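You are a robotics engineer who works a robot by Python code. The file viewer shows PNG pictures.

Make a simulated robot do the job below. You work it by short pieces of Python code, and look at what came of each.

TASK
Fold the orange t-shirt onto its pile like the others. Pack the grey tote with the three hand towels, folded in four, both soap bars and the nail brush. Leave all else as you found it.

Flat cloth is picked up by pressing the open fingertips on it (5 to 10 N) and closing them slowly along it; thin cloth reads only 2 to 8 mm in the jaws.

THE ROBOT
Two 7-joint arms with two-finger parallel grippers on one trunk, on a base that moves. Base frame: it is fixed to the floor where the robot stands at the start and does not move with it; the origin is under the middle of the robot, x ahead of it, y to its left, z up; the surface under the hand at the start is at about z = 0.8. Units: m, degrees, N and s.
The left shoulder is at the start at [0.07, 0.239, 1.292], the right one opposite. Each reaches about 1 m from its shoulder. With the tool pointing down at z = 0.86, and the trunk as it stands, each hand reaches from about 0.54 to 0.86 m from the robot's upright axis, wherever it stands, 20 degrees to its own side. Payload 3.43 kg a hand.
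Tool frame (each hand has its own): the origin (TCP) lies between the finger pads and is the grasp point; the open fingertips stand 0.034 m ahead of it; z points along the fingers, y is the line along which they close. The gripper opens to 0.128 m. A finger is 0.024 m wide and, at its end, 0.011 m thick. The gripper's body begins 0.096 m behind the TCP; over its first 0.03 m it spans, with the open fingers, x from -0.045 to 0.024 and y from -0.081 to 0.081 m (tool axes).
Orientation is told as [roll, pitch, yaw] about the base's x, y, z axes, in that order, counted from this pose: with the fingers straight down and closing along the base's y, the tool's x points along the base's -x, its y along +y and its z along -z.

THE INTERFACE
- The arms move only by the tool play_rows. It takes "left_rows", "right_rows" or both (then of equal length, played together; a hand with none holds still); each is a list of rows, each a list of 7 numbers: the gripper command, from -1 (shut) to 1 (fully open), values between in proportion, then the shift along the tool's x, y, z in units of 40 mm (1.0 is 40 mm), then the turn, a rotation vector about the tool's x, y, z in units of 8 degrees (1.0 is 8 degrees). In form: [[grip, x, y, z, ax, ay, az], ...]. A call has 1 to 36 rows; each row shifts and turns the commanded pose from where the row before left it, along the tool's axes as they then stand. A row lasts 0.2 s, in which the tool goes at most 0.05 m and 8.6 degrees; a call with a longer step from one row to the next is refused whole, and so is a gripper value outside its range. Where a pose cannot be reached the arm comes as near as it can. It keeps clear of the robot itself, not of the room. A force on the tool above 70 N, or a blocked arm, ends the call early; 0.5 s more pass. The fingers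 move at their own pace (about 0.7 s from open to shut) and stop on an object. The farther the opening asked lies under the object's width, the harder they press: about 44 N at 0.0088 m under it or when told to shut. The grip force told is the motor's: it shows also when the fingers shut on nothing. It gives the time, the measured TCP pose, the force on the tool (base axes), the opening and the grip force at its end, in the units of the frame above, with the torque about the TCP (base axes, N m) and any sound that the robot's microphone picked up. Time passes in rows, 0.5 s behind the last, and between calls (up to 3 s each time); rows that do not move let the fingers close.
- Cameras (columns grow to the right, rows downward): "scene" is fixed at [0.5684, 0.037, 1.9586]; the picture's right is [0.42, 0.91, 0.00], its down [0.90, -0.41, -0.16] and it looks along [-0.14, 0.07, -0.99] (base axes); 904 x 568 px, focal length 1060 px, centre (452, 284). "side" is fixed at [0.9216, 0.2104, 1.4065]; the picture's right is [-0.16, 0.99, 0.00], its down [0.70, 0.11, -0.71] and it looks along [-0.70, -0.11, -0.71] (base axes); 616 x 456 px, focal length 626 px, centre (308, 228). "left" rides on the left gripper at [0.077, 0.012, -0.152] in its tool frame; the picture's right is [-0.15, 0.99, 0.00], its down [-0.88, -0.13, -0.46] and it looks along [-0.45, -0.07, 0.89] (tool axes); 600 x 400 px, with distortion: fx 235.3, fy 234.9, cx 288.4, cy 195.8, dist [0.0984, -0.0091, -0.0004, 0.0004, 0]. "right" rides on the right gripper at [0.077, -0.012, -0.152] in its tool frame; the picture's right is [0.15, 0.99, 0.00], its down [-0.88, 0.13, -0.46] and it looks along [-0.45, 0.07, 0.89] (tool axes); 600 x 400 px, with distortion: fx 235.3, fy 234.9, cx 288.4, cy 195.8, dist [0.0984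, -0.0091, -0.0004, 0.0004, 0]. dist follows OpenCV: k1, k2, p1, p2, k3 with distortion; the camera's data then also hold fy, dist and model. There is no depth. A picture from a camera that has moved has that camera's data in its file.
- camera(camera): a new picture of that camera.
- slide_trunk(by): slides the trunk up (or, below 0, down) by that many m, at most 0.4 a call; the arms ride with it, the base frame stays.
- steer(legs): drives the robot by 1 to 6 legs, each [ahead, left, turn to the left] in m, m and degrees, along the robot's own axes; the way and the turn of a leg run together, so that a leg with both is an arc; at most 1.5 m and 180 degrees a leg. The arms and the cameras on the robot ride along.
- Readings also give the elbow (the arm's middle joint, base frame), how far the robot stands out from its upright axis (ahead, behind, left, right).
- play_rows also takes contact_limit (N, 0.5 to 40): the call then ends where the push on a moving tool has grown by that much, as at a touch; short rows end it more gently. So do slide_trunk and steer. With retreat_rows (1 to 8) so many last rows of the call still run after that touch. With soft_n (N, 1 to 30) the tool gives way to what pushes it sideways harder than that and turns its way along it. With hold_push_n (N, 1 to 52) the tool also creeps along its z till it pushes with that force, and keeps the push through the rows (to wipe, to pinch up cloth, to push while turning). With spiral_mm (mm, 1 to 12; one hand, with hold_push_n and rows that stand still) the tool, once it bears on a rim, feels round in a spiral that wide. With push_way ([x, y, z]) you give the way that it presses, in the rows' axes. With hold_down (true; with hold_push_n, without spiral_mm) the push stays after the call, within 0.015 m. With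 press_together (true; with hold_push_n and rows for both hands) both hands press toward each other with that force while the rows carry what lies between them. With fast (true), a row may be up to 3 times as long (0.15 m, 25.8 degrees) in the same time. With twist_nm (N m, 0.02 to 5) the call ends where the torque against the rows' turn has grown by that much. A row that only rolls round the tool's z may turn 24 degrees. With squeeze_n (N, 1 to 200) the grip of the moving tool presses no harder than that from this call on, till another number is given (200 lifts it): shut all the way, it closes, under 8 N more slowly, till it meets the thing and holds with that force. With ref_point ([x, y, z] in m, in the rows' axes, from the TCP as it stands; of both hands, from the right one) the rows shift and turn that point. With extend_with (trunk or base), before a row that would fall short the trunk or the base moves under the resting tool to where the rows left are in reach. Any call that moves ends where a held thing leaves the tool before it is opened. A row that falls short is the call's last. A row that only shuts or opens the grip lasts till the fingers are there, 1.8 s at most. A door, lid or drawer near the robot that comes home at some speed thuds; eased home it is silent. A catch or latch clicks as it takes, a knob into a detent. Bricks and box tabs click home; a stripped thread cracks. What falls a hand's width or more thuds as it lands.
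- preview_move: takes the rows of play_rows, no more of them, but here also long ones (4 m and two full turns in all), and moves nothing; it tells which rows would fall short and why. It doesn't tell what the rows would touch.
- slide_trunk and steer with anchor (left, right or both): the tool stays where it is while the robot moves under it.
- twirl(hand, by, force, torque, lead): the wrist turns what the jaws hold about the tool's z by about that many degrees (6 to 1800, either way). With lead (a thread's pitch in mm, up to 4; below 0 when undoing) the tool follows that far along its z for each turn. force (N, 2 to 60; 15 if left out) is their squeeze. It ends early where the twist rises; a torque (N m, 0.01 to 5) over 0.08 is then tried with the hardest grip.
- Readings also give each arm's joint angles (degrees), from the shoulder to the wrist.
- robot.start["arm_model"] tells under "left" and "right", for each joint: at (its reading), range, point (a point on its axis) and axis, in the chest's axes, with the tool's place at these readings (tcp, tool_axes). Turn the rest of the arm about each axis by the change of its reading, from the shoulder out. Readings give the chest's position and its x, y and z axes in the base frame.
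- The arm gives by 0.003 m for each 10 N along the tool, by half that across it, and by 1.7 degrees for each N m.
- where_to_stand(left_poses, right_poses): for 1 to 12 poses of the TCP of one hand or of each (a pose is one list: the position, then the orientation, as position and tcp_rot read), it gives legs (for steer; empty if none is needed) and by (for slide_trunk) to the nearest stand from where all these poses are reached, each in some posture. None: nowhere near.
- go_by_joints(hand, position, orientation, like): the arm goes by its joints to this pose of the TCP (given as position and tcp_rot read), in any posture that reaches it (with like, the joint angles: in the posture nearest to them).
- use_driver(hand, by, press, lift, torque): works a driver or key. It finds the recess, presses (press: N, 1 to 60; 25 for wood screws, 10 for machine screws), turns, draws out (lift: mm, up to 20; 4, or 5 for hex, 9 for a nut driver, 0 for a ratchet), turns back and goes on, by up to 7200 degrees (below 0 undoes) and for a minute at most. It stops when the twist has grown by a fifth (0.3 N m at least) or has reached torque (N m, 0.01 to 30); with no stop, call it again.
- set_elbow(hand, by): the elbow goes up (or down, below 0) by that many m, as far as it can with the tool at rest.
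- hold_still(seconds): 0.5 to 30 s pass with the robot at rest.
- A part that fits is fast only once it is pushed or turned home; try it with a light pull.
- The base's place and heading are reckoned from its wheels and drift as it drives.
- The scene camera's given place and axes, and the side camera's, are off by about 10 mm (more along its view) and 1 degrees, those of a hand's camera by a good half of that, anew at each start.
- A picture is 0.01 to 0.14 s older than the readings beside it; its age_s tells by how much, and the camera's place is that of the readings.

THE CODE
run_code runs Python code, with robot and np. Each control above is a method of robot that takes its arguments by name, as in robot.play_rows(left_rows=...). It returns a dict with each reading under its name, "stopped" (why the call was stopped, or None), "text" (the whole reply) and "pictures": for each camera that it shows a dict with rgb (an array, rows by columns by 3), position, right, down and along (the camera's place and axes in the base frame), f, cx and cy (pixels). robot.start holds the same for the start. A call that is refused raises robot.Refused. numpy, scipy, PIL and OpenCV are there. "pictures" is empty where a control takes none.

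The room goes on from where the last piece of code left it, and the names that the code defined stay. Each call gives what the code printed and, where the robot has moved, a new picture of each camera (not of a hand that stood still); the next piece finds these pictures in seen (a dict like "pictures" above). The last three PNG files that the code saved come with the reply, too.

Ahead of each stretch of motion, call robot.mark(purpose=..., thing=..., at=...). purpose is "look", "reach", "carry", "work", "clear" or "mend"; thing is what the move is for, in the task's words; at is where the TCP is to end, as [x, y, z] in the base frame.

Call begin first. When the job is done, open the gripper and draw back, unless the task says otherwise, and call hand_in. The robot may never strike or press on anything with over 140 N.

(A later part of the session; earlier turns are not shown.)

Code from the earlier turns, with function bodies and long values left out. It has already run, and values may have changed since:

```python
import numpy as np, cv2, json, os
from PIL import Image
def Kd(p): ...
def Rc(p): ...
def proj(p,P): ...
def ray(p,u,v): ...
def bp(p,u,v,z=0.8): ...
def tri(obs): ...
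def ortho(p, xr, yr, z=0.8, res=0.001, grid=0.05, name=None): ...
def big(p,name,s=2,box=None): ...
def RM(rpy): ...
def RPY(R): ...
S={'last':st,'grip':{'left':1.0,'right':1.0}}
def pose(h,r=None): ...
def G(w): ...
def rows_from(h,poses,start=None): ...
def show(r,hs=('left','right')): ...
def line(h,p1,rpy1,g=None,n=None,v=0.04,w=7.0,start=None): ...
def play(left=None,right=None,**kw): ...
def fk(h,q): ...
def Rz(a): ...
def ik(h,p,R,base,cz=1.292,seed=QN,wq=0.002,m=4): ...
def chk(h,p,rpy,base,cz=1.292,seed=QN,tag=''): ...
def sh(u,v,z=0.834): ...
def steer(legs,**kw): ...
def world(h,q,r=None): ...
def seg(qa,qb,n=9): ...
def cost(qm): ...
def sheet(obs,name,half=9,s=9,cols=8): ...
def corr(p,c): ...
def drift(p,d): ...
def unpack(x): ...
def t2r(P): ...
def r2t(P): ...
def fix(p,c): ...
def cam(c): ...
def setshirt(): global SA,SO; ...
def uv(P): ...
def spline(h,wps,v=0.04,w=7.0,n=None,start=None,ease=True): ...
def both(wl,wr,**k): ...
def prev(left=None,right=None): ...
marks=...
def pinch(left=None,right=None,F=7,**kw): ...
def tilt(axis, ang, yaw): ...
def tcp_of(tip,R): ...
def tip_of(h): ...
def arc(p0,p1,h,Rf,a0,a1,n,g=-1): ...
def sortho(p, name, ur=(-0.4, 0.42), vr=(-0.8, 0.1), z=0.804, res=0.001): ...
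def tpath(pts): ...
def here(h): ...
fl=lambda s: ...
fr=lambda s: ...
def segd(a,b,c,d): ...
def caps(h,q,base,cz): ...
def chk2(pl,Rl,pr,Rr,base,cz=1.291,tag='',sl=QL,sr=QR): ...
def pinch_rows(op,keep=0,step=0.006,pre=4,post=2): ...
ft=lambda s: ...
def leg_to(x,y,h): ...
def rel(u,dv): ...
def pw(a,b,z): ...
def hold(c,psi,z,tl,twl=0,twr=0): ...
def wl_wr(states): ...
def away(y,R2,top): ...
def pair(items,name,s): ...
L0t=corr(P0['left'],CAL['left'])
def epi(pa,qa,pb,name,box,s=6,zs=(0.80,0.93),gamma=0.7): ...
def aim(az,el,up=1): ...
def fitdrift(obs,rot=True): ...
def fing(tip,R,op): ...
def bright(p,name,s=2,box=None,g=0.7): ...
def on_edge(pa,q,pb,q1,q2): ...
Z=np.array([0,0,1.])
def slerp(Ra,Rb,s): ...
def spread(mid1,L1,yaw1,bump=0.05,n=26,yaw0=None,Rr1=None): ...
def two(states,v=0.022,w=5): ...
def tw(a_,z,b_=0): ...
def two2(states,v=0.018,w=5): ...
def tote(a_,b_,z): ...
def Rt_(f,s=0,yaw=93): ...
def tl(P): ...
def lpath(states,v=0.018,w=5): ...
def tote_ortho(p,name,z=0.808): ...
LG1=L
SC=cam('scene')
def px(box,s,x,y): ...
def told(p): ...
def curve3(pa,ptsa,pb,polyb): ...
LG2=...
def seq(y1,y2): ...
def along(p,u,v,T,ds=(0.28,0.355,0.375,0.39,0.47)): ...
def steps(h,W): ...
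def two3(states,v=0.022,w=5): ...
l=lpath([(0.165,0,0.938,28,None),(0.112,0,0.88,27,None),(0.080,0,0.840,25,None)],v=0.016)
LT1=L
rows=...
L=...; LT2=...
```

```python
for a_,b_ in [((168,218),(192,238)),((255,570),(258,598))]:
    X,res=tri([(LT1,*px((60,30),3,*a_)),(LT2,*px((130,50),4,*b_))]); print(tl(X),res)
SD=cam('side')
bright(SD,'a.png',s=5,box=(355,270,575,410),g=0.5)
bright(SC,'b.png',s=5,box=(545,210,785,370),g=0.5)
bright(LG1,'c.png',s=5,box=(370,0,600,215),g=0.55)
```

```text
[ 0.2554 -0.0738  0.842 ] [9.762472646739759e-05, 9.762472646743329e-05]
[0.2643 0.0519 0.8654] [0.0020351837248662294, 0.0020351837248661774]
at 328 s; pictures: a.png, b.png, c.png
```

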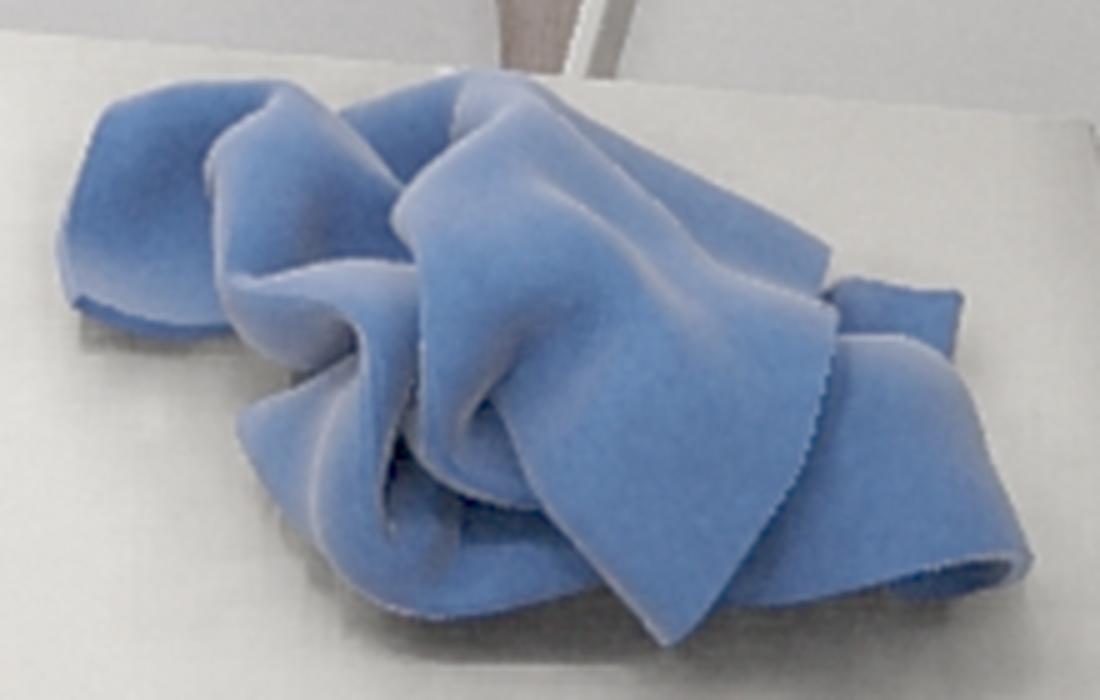

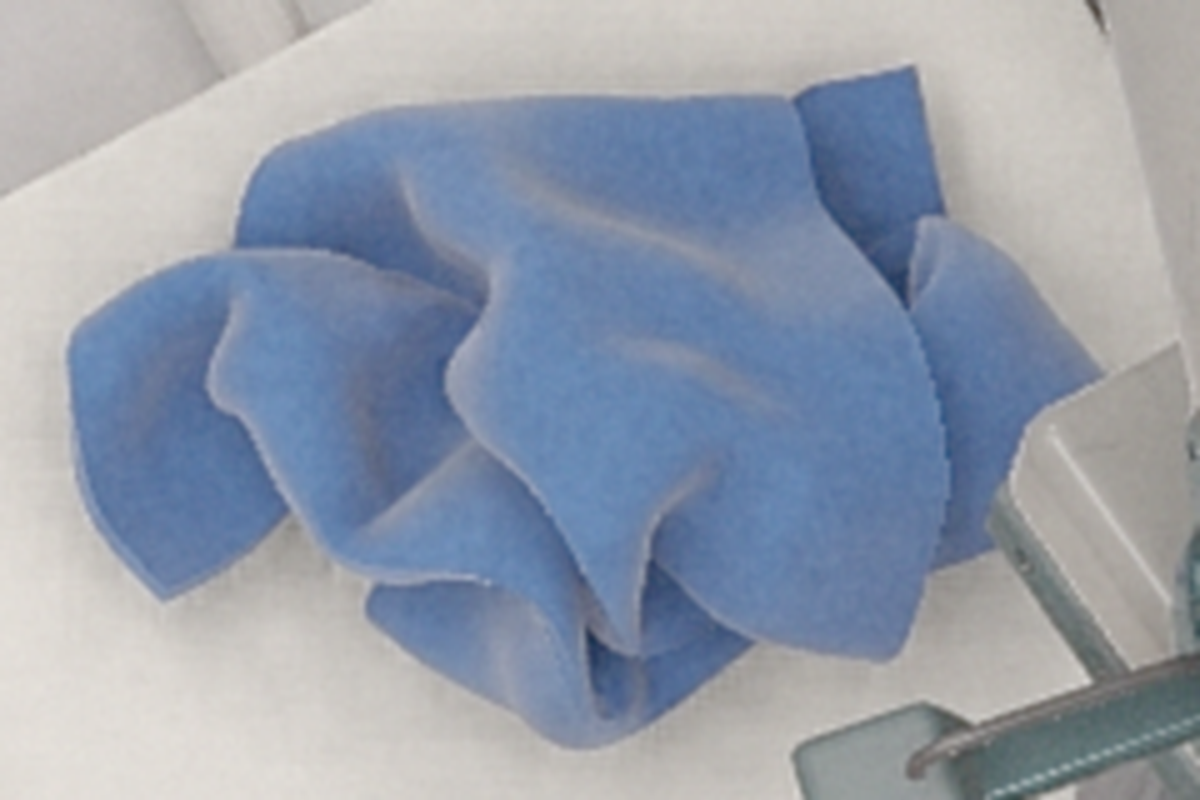

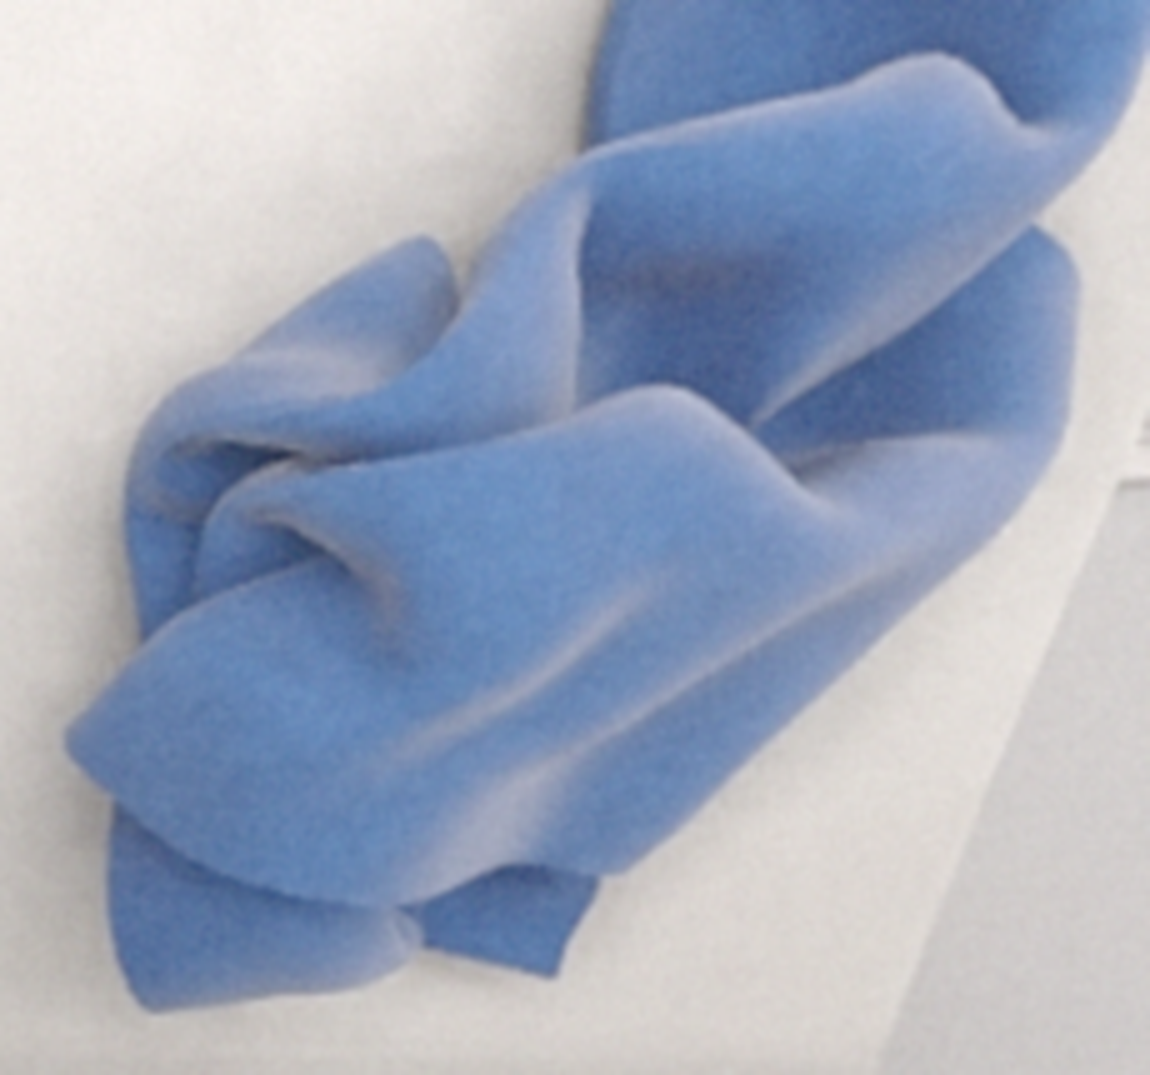

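```python
def curve3(pa,ptsa,pb,polyb,zr=(0.795,0.90)):
    out=[]
    for (u,v) in ptsa:
        r=ray(pa,u,v); o=np.array(pa['position']); zs=np.arange(zr[0],zr[1],0.0005); P=o+np.outer((zs-o[2])/r[2],r); uv=proj(pb,P)
        pl=np.array(polyb); dd=np.concatenate([np.linspace(pl[i],pl[i+1],30) for i in range(len(pl)-1)])
        d=np.linalg.norm(uv[:,None]-dd[None],axis=2).min(1); i=d.argmin(); out.append(P[i]); print('  ',P[i].round(4),round(d[i],2))
    return np.array(out)
pS=lambda *a: px((545,210),5,*a); pD=lambda *a: px((355,270),5,*a); pG=lambda *a: px((370,0),5,*a)
B3,res=tri([(SD,*pD(668,645)),(SC,*pS(890,660)),(LG1,*pG(66,742))]); print('b3',B3,res)
B2,res=tri([(SD,*pD(75,303)),(SC,*pS(165,600))]); print('b2',B2,res)
B1,res=tri([(SD,*pD(962,292)),(SC,*pS(915,66)),(LG1,*pG(556,978))]); print('b1',B1,res)
print('edge right (to -y)'); Ea=curve3(SC,[pS(*a) for a in [(850,660),(800,653),(750,637),(700,605),(660,565)]],SD,[pD(*a) for a in [(668,645),(600,575),(545,505),(515,440),(493,395)]])
print('edge left (to +y)'); Eb=curve3(SC,[pS(*a) for a in [(912,620),(932,560),(945,480),(938,390),(910,310),(850,245),(815,185),(795,105)]],SD,[pD(*a) for a in [(675,645),(720,595),(780,510),(815,430),(835,340),(835,310),(820,295),(832,250)]])
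print('lower layer front edge'); Ec=curve3(SC,[pS(*a) for a in [(620,742),(680,705),(750,648),(935,572),(990,550)]],SD,[pD(*a) for a in [(380,605),(450,620),(530,603),(600,585),(720,608),(800,600),(900,575),(1000,552),(1030,560)]])
print('b2 edges'); Ed=curve3(SC,[pS(*a) for a in [(200,585),(245,555),(285,515)]],SD,[pD(*a) for a in [(78,308),(120,328),(170,340),(230,335)]]); Ee=curve3(SC,[pS(*a) for a in [(125,555),(90,505),(72,430),(68,350),(130,290),(220,252)]],SD,[pD(*a) for a in [(70,295),(57,250),(70,195),(105,110),(170,85),(280,82)]])
for nm,a_,b_,c_ in [('peak',(450,385),(395,212),(670,388)),('tip2',(368,610),(238,425),(430,238)),('bump',(208,380),(208,165),(940,58))]:
    X,res=tri([(SC,*pS(*a_)),(SD,*pD(*b_)),(LG1,*pG(*c_))]); print(nm,X,np.round(res,4))
```

```text
b3 [0.5676 0.3485 0.8358] [0.002612662777676002, 0.0023213158507547956, 0.003159145597036861]
b2 [0.492  0.2191 0.8189] [0.00022339278278252727, 0.0002233927827825896]
b1 [0.4546 0.4194 0.8179] [0.001295654732411162, 0.0016907091204115955, 0.0028741471195130692]
edge right (to -y)
   [0.5661 0.3414 0.838 ] 0.19
   [0.5602 0.3306 0.845 ] 0.12
   [0.5528 0.3208 0.852 ] 0.15
   [0.5424 0.3127 0.859 ] 0.08
   [0.5313 0.3103 0.8535] 0.02
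edge left (to +y)
   [0.564  0.3539 0.8495] 0.2
   [0.5546 0.3607 0.859 ] 0.14
   [0.5409 0.3676 0.87  ] 0.02
   [0.5244 0.3666 0.897 ] 0.07
   [0.5073 0.3704 0.8925] 0.68
   [0.4861 0.3863 0.8255] 0.04
   [0.4714 0.3842 0.83  ] 0.04
   [0.4534 0.3902 0.824 ] 0.73
lower layer front edge
   [0.561 0.293 0.822] 0.23
   [0.5594 0.3086 0.8205] 0.16
   [0.5548 0.3265 0.826 ] 0.19
   [0.5571 0.3664 0.8375] 0.13
   [0.5579 0.3766 0.846 ] 0.08
b2 edges
   [0.4921 0.2282 0.813 ] 0.12
   [0.49   0.2411 0.8065] 0.11
   [0.4857 0.2533 0.8045] 0.08
   [0.4787 0.2177 0.8045] 0.03
   [0.4662 0.2144 0.8125] 0.06
   [0.4501 0.2175 0.816 ] 0.17
   [0.4344 0.2237 0.8205] 0.1
   [0.4288 0.2408 0.8255] 0.35
   [0.4303 0.2608 0.832 ] 0.22
peak [0.4784 0.2875 0.8502] [0.0009 0.0005 0.0007]
tip2 [0.5104 0.2591 0.8085] [0.0019 0.0013 0.003 ]
bump [0.4527 0.2466 0.8282] [0.0011 0.0017 0.0027]
at 328 s; pictures: none, as the robot has not moved
```

```python
def Rs(az,t): # fingers lean by t toward azimuth az; they close in that upright plane
    return tilt([np.cos(np.radians(az-90)),np.sin(np.radians(az-90)),0],t,az-90)
Rb=Rs(128,32); print(Rb.round(2))
q=np.array(S['last']['left_joint angles']); bs=(0.115,-0.335,2.9)
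d=np.array([np.cos(np.radians(128)),np.sin(np.radians(128)),0])
for P,R in [((0.62,0.33,0.96),Rt_(16)),((0.56,0.24,0.93),Rs(150,12)),(B2-d*0.03+Z*0.05,Rb),(B2+d*0.02-Z*0.01,Rb),((0.48,0.25,1.0),Rs(128,10)),((0.5,0.22,1.3),Rs(128,-5))]:
    q,e,ea,el=ik('left',tcp_of(np.array(P),R),R,bs,1.39,q); print(np.round(P,3),q.round(0),round(e,4),round(ea,1),el.round(3))
bright(LG2,'a.png',s=7,box=(470,105,600,215),g=0.55)
bright(L0t,'b.png',s=2,g=0.6)
```

```text
[[-0.79 -0.52 -0.33]
 [-0.62  0.67  0.42]
 [-0.    0.53 -0.85]]
[0.62 0.33 0.96] [ 36.  81. -54.  93.  78. -57. 102.] 0.0 0.0 [0.221 0.335 1.328]
[0.56 0.24 0.93] [ 46.  70. -63.  97.  73. -90.  83.] 0.0 0.0 [0.292 0.31  1.279]
[0.511 0.196 0.869] [  46.   59.  -76.  102.   57. -103.   80.] 0.0 0.0 [0.341 0.27  1.223]
[0.48  0.235 0.809] [ 40.  60. -78.  96.  53. -93.  77.] 0.0 0.0 [0.317 0.276 1.213]
[0.48 0.25 1.  ] [ 49.  86. -68. 117.  75. -85.  67.] 0.0 0.0 [0.206 0.339 1.361]
[0.5  0.22 1.3 ] [ 130.   87. -101.  113.  106. -111.   65.] 0.0001 0.0 [0.198 0.34  1.421]
at 328 s; pictures: a.png, b.png
```

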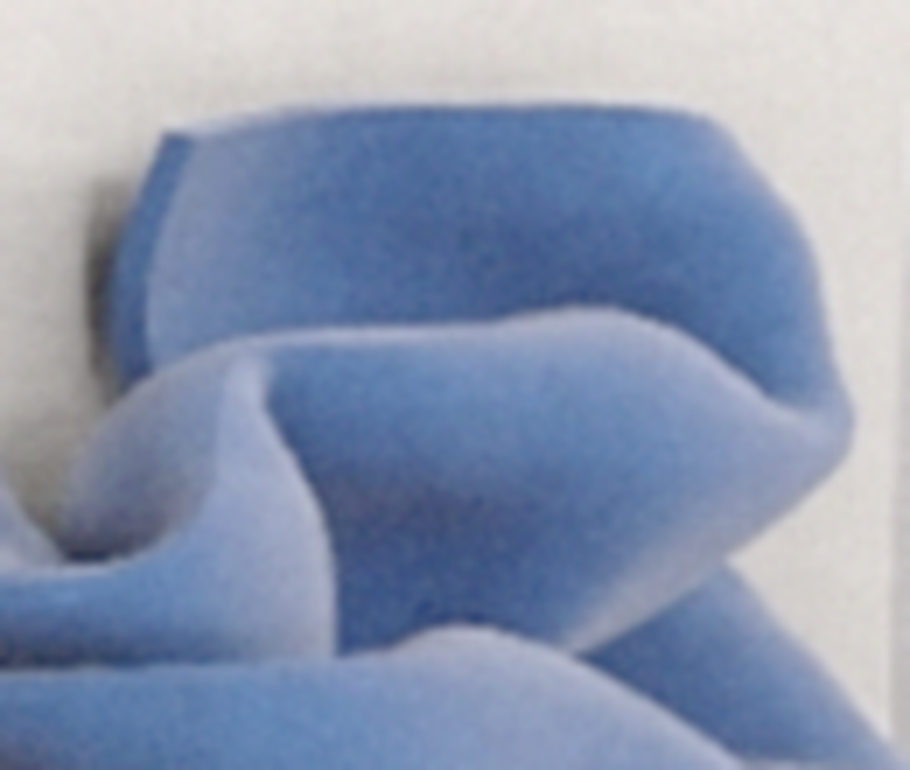

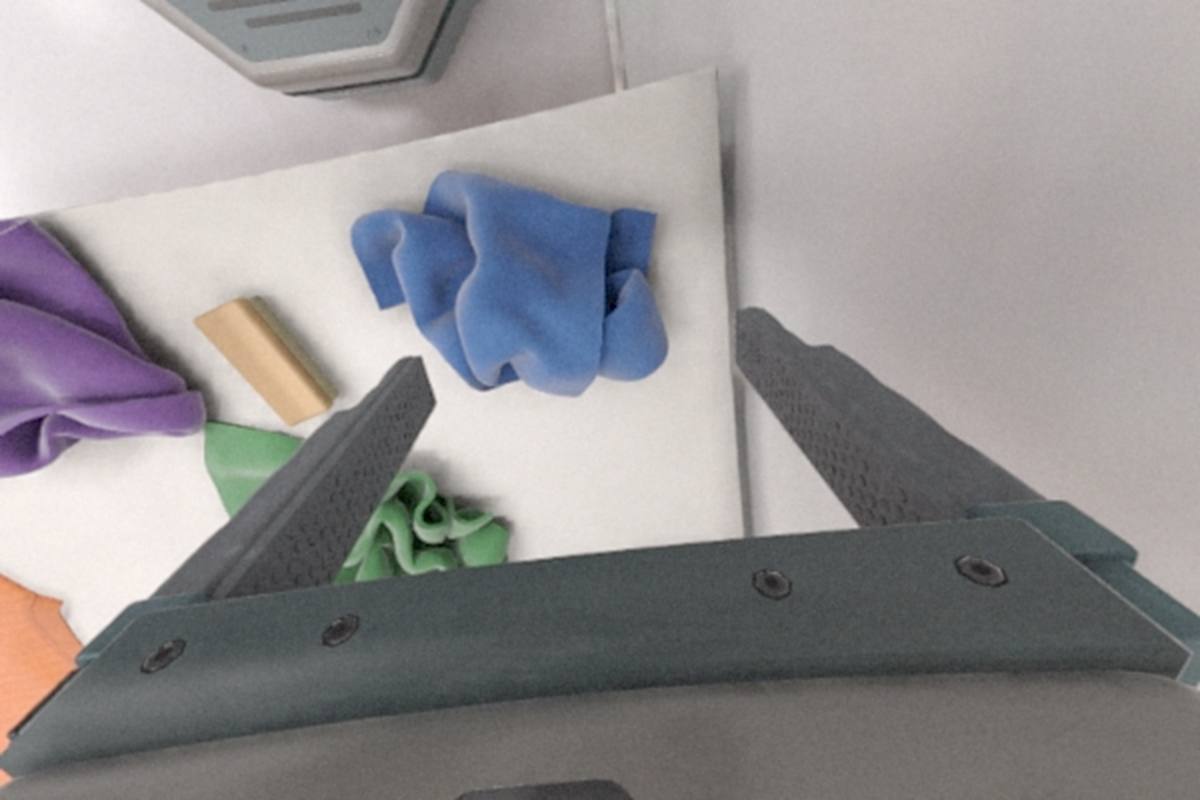

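```python
robot.mark(purpose="reach", thing="blue hand towel", at=[float(v) for v in tcp_of(B2+d*0.02-Z*0.01,Rb)])
r=steer([leg_to(0.115,-0.338,2.9)]); show(r,['left']); LB1=cam('left')
pre=B2-d*0.012+Z*0.030
Rm=Rs(152,16)
l=spline('left',[(tcp_of(np.array([0.56,0.235,0.925]),Rm),Rm,0.04),(tcp_of(pre,Rb),Rb,0.04)],v=0.025,w=7)
print(len(l))
if prev(left=l):
    r=play(left=l); show(r,['left'])
    LB2=cam('left'); SD=cam('side'); bright(LB2,'a.png',s=5,box=(190,70,410,250),g=0.55); bright(LB1,'b.png',s=2,g=0.55)
```

```text
t 330.9 stopped: None base [0.1208, -0.3374, 3.4] chest z 1.3906 out [0.58, 0.3, 0.73, 0.69]
  left [0.6247, 0.3281, 0.9923] [-15.9, -0.1, 93.3] F [-0.8, -0.6, 0.7] open 0.0351 gf 0.2 elb [0.232, 0.322, 1.318] q [37.5, 79.1, -53.9, 89.6, 78.1, -58.3, 100.2]
12
every row is in reach
t 334.2 stopped: None base [0.1208, -0.3374, 3.4] chest z 1.3907 out [0.58, 0.3, 0.67, 0.69]
  left [0.51, 0.1945, 0.8779] [32.0, -0.3, 38.0] F [0.7, 1.1, -1.1] open 0.0412 gf 0.0 elb [0.323, 0.265, 1.214] q [41.3, 59.5, -72.8, 99.6, 53.9, -100.3, 77.4]
at 334 s; pictures: scene, right, left, side, a.png, b.png
```

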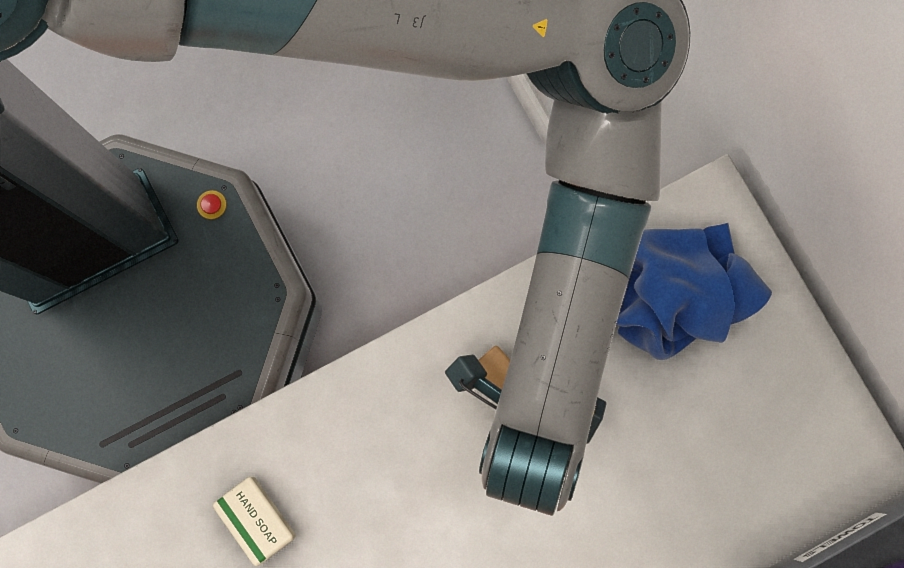

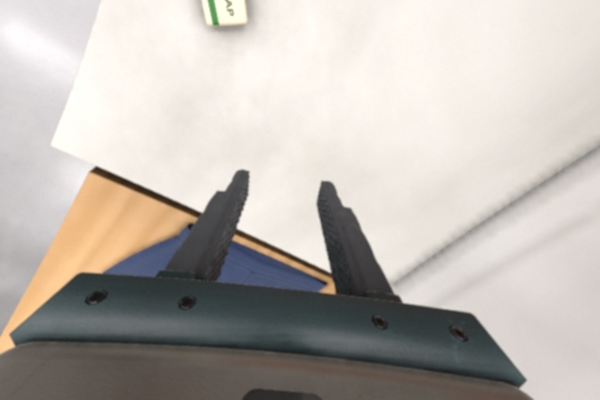

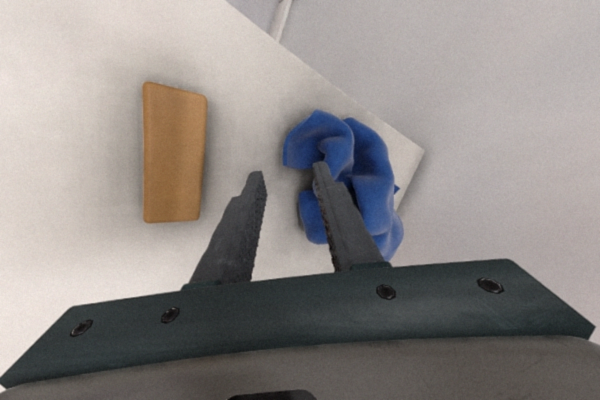

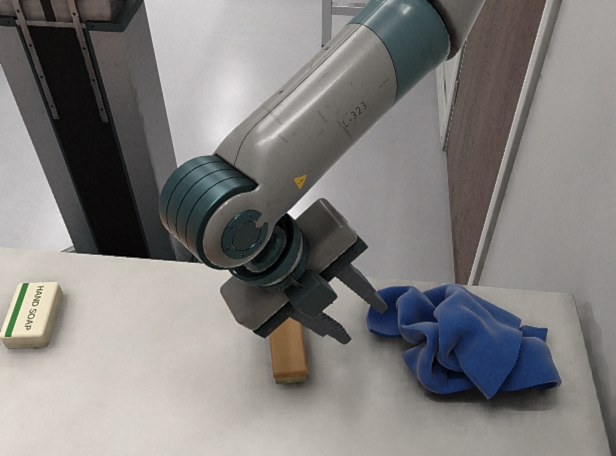

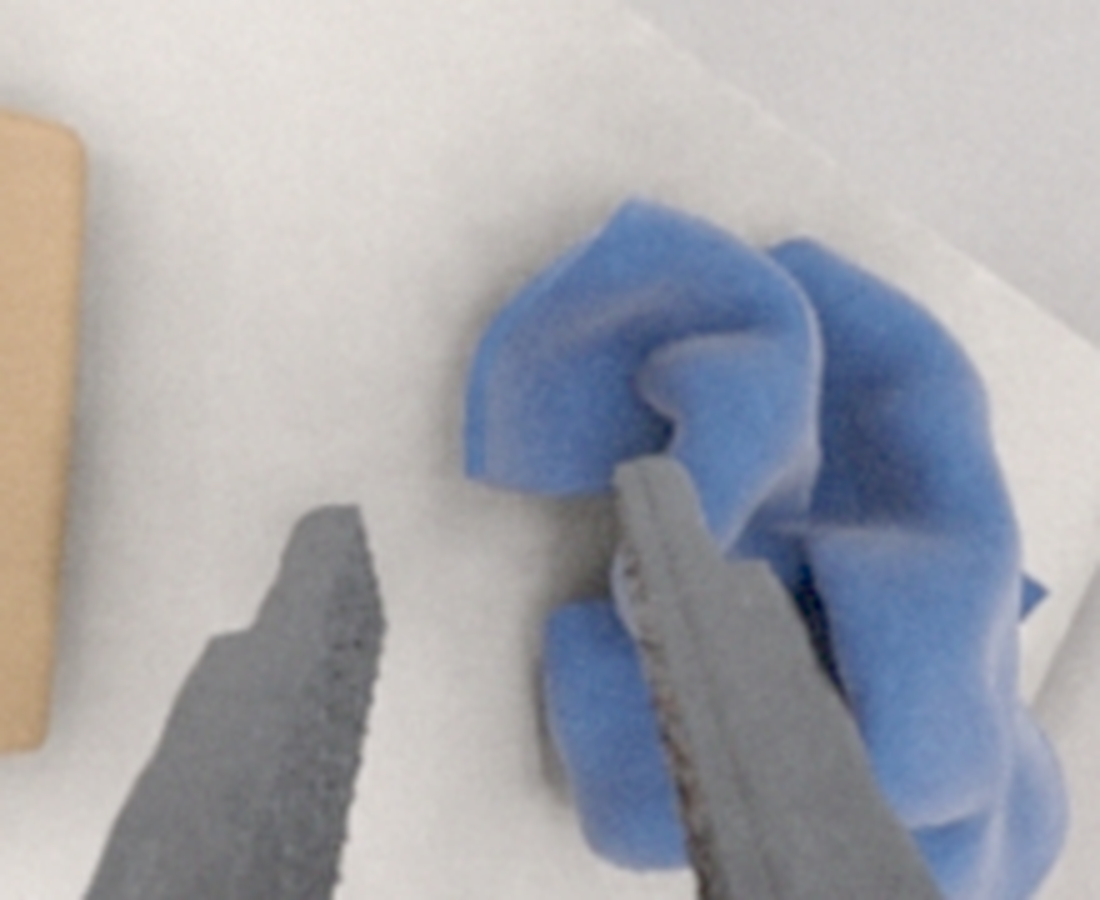

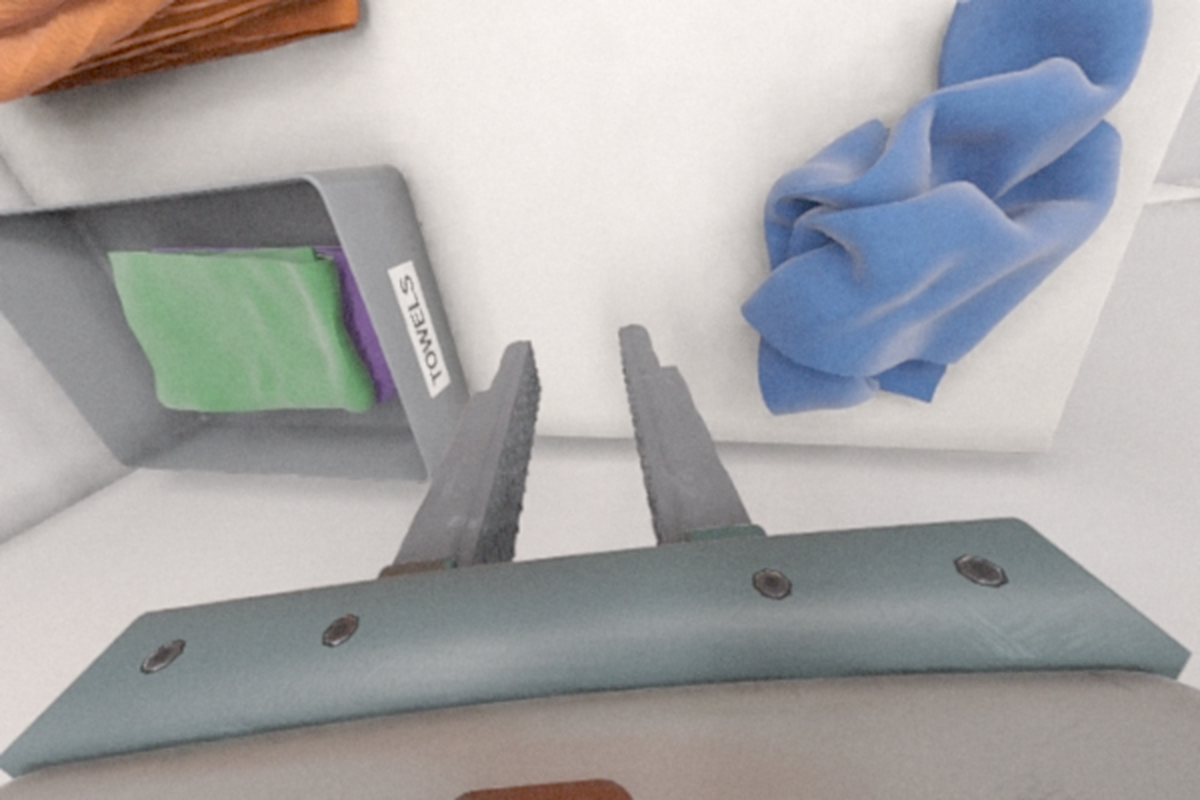

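```python
pB=lambda *a: px((190,70),5,*a); pG2=lambda *a: px((470,105),7,*a)
X,res=tri([(SD,*pD(77,300)),(LB2,*pB(474,478)),(LG2,*pG2(175,133))]); print('b2',X,np.round(res,4))
X2,res=tri([(SD,*pD(77,300)),(LB2,*pB(474,478))]); print('b2',X2,np.round(res,4))
X3,res=tri([(LG2,*pG2(175,133)),(LB2,*pB(474,478))]); print('b2',X3,np.round(res,4))
print('edge X'); _=curve3(LB2,[pB(*a) for a in [(472,430),(478,370),(500,320),(560,265),(600,235),(635,200)]],LG2,[pG2(*a) for a in [(175,133),(300,108),(450,103),(600,104),(710,120),(760,170)]])
print('edge X (side)'); _=curve3(LB2,[pB(*a) for a in [(472,430),(478,370),(500,320),(560,265),(600,235),(635,200)]],SD,[pD(*a) for a in [(72,300),(60,250),(70,195),(105,110),(170,85)]])
print('edge Y'); _=curve3(LB2,[pB(*a) for a in [(500,486),(540,493),(590,490)]],SD,[pD(*a) for a in [(78,303),(120,322),(170,333),(230,329)]])
# the fingertips as the side camera sees them, to check its drift
q=dict(SD); q['rgb']=np.clip(255*(SD['rgb']/255.)**0.55,0,255).astype(np.uint8); marks(q,fing(tip_of('left'),pose('left')[1],0.0412)+[X2],'a.png',s=6)
Image.open('a.png').crop((6*290,6*260,6*440,6*370)).save('a.png')
q=dict(LB2); q['rgb']=np.clip(255*(LB2['rgb']/255.)**0.55,0,255).astype(np.uint8); marks(q,fing(tip_of('left'),pose('left')[1],0.0412)+[X2],'b.png',s=6)
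Image.open('b.png').crop((6*220,6*100,6*370,6*220)).save('b.png')
```

```text
b2 [0.49   0.2193 0.8186] [0.0008 0.0001 0.0009]
b2 [0.4901 0.2198 0.8176] [0.0001 0.0001]
b2 [0.4898 0.219  0.8194] [0.0003 0.0003]
edge X
   [0.4817 0.2171 0.8145] 0.16
   [0.4708 0.2146 0.812 ] 0.13
   [0.4605 0.2147 0.812 ] 0.19
   [0.4476 0.2172 0.82  ] 0.19
   [0.4402 0.22   0.824 ] 0.09
   [0.431  0.2252 0.8225] 0.33
edge X (side)
   [0.4818 0.2165 0.8155] 0.03
   [0.4708 0.2146 0.812 ] 0.1
   [0.4604 0.215  0.8115] 0.03
   [0.4472 0.2185 0.818 ] 0.15
   [0.4399 0.2207 0.823 ] 0.07
   [0.4298 0.228  0.8185] 0.13
edge Y
   [0.4893 0.2316 0.81  ] 0.11
   [0.4872 0.2447 0.806 ] 0.16
   [0.482 0.257 0.806] 2.05
at 334 s; pictures: a.png, b.png
```

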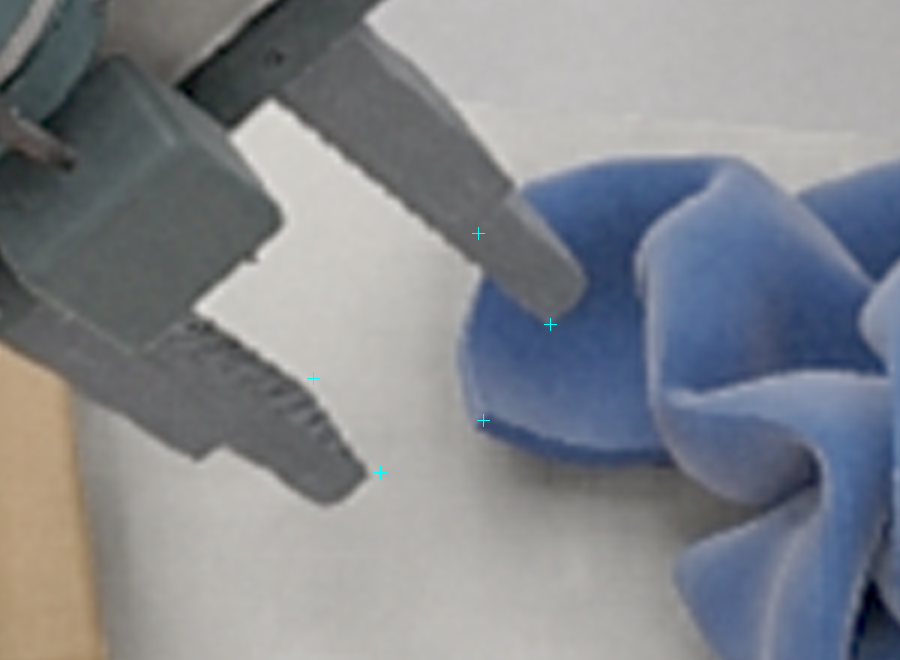

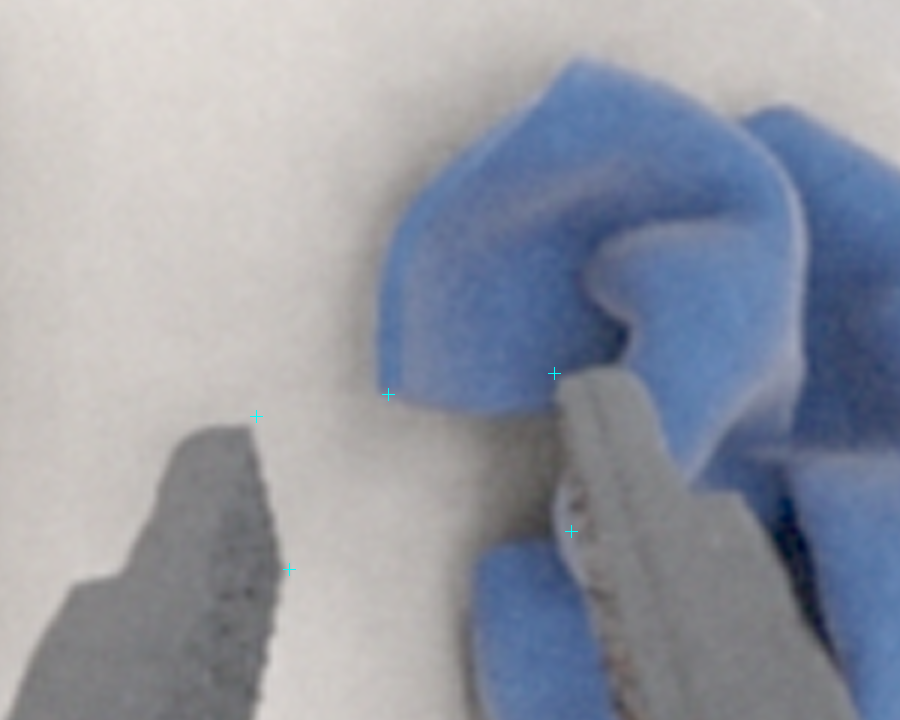

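```python
B2=np.array([0.490,0.2195,0.8185]); lat=Rb[:,0]; yb=Rb[:,1]
def sc(s,z,op): 
    P=B2+lat*0.004+d*s; P[2]=z; return P+yb*op/2
l=tpath([here('left'),(sc(-0.012,0.815,0.04),Rb,0.04,3),(sc(-0.004,0.8092,0.037),Rb,0.037,2),(sc(0.005,0.809,0.029),Rb,0.029,2),(sc(0.014,0.809,0.02),Rb,0.02,2)])
if prev(left=l):
    r=play(left=l); show(r,['left'])
    L=cam('left'); SD=cam('side'); bright(L,'a.png',s=7,box=(220,90,380,230),g=0.55); bright(SD,'b.png',s=7,box=(320,270,470,380),g=0.5)
```

```text
every row is in reach
t 336.4 stopped: None base [0.1208, -0.3374, 3.4] chest z 1.3906 out [0.58, 0.3, 0.68, 0.69]
  left [0.4845, 0.2214, 0.8429] [32.0, 0.3, 38.0] F [0.6, 0.6, -1.4] open 0.0202 gf 0.0 elb [0.306, 0.271, 1.214] q [38.5, 61.3, -75.2, 96.4, 52.8, -93.5, 75.7]
at 336 s; pictures: scene, left, side, a.png, b.png
```

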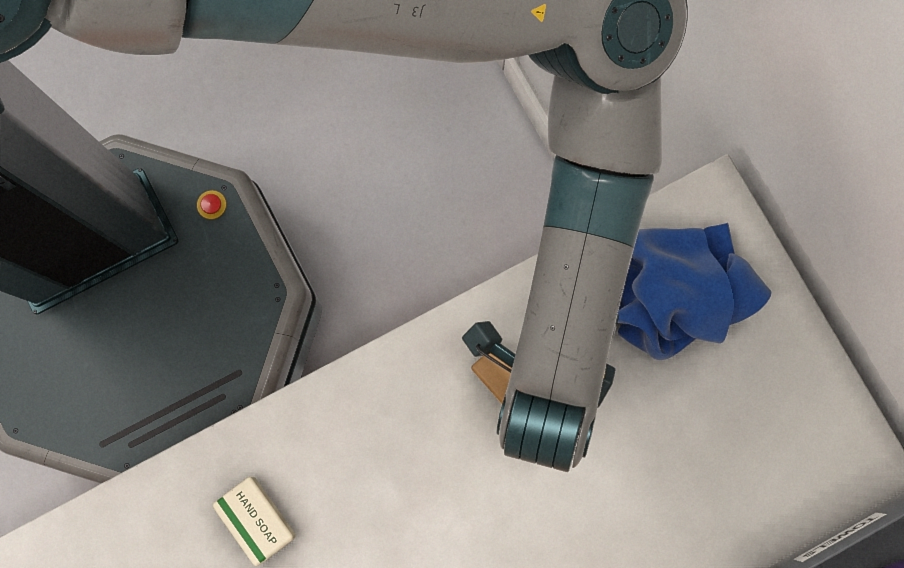

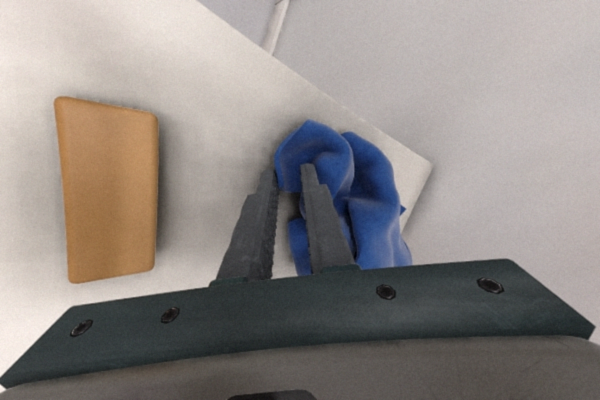

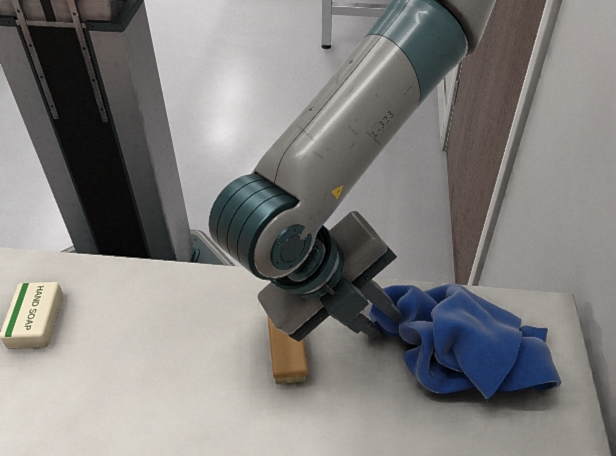

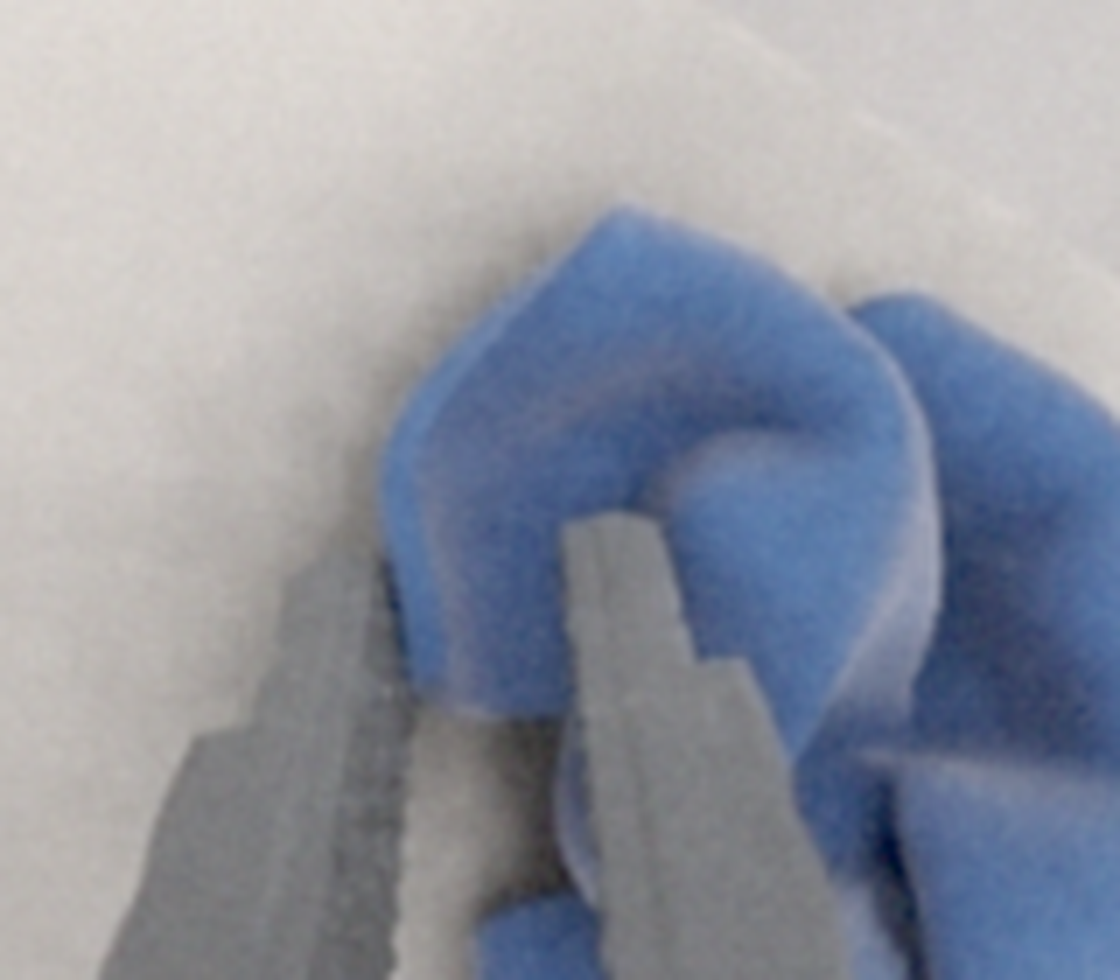

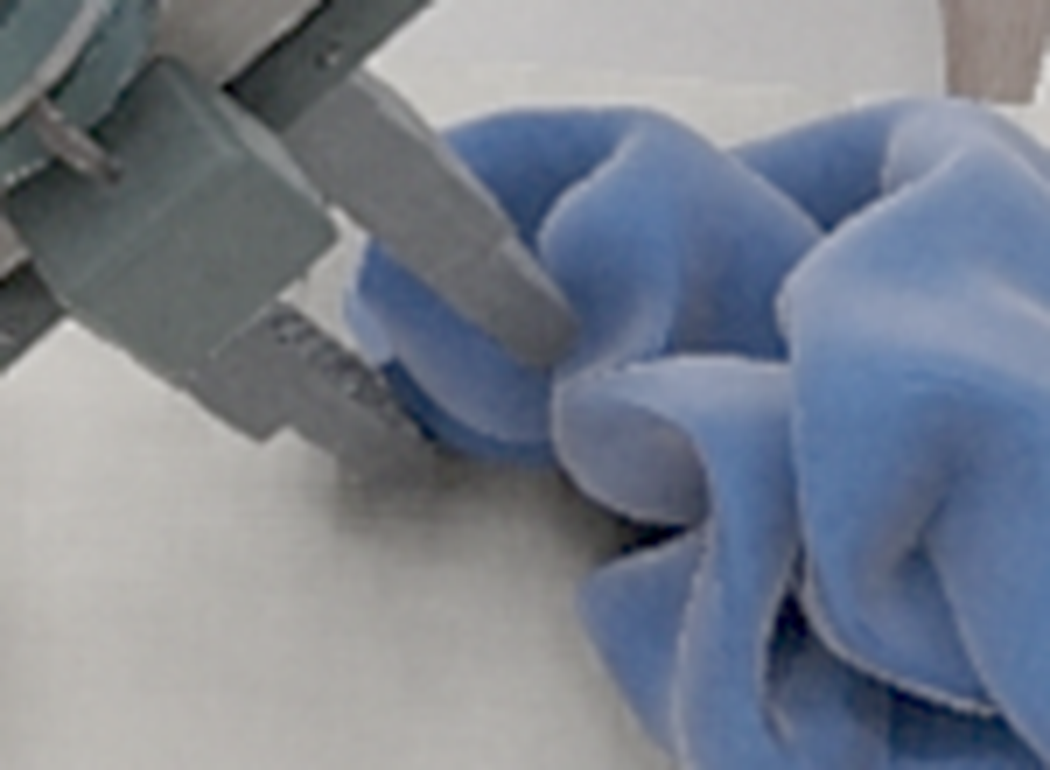

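```python
l=tpath([here('left'),(sc(0.020,0.809,0.010),Rb,0.010,2),(sc(0.022,0.809,0.003),Rb,0,2),(sc(0.022,0.809,0.003),Rb,0,1)])
r=play(left=l); show(r,['left'])
L=cam('left'); SD=cam('side'); bright(L,'a.png',s=7,box=(220,90,380,230),g=0.55); bright(SD,'b.png',s=7,box=(320,270,470,380),g=0.5)
```

```text
t 337.4 stopped: None base [0.1208, -0.3374, 3.4] chest z 1.3906 out [0.58, 0.3, 0.68, 0.69]
  left [0.4835, 0.2211, 0.8389] [32.4, -0.2, 38.1] F [0.5, 1.0, 0.0] open 0.0031 gf 12.7 elb [0.307, 0.27, 1.211] q [38.2, 60.9, -75.4, 96.2, 52.0, -93.4, 76.3]
at 337 s; pictures: scene, left, side, a.png, b.png
```

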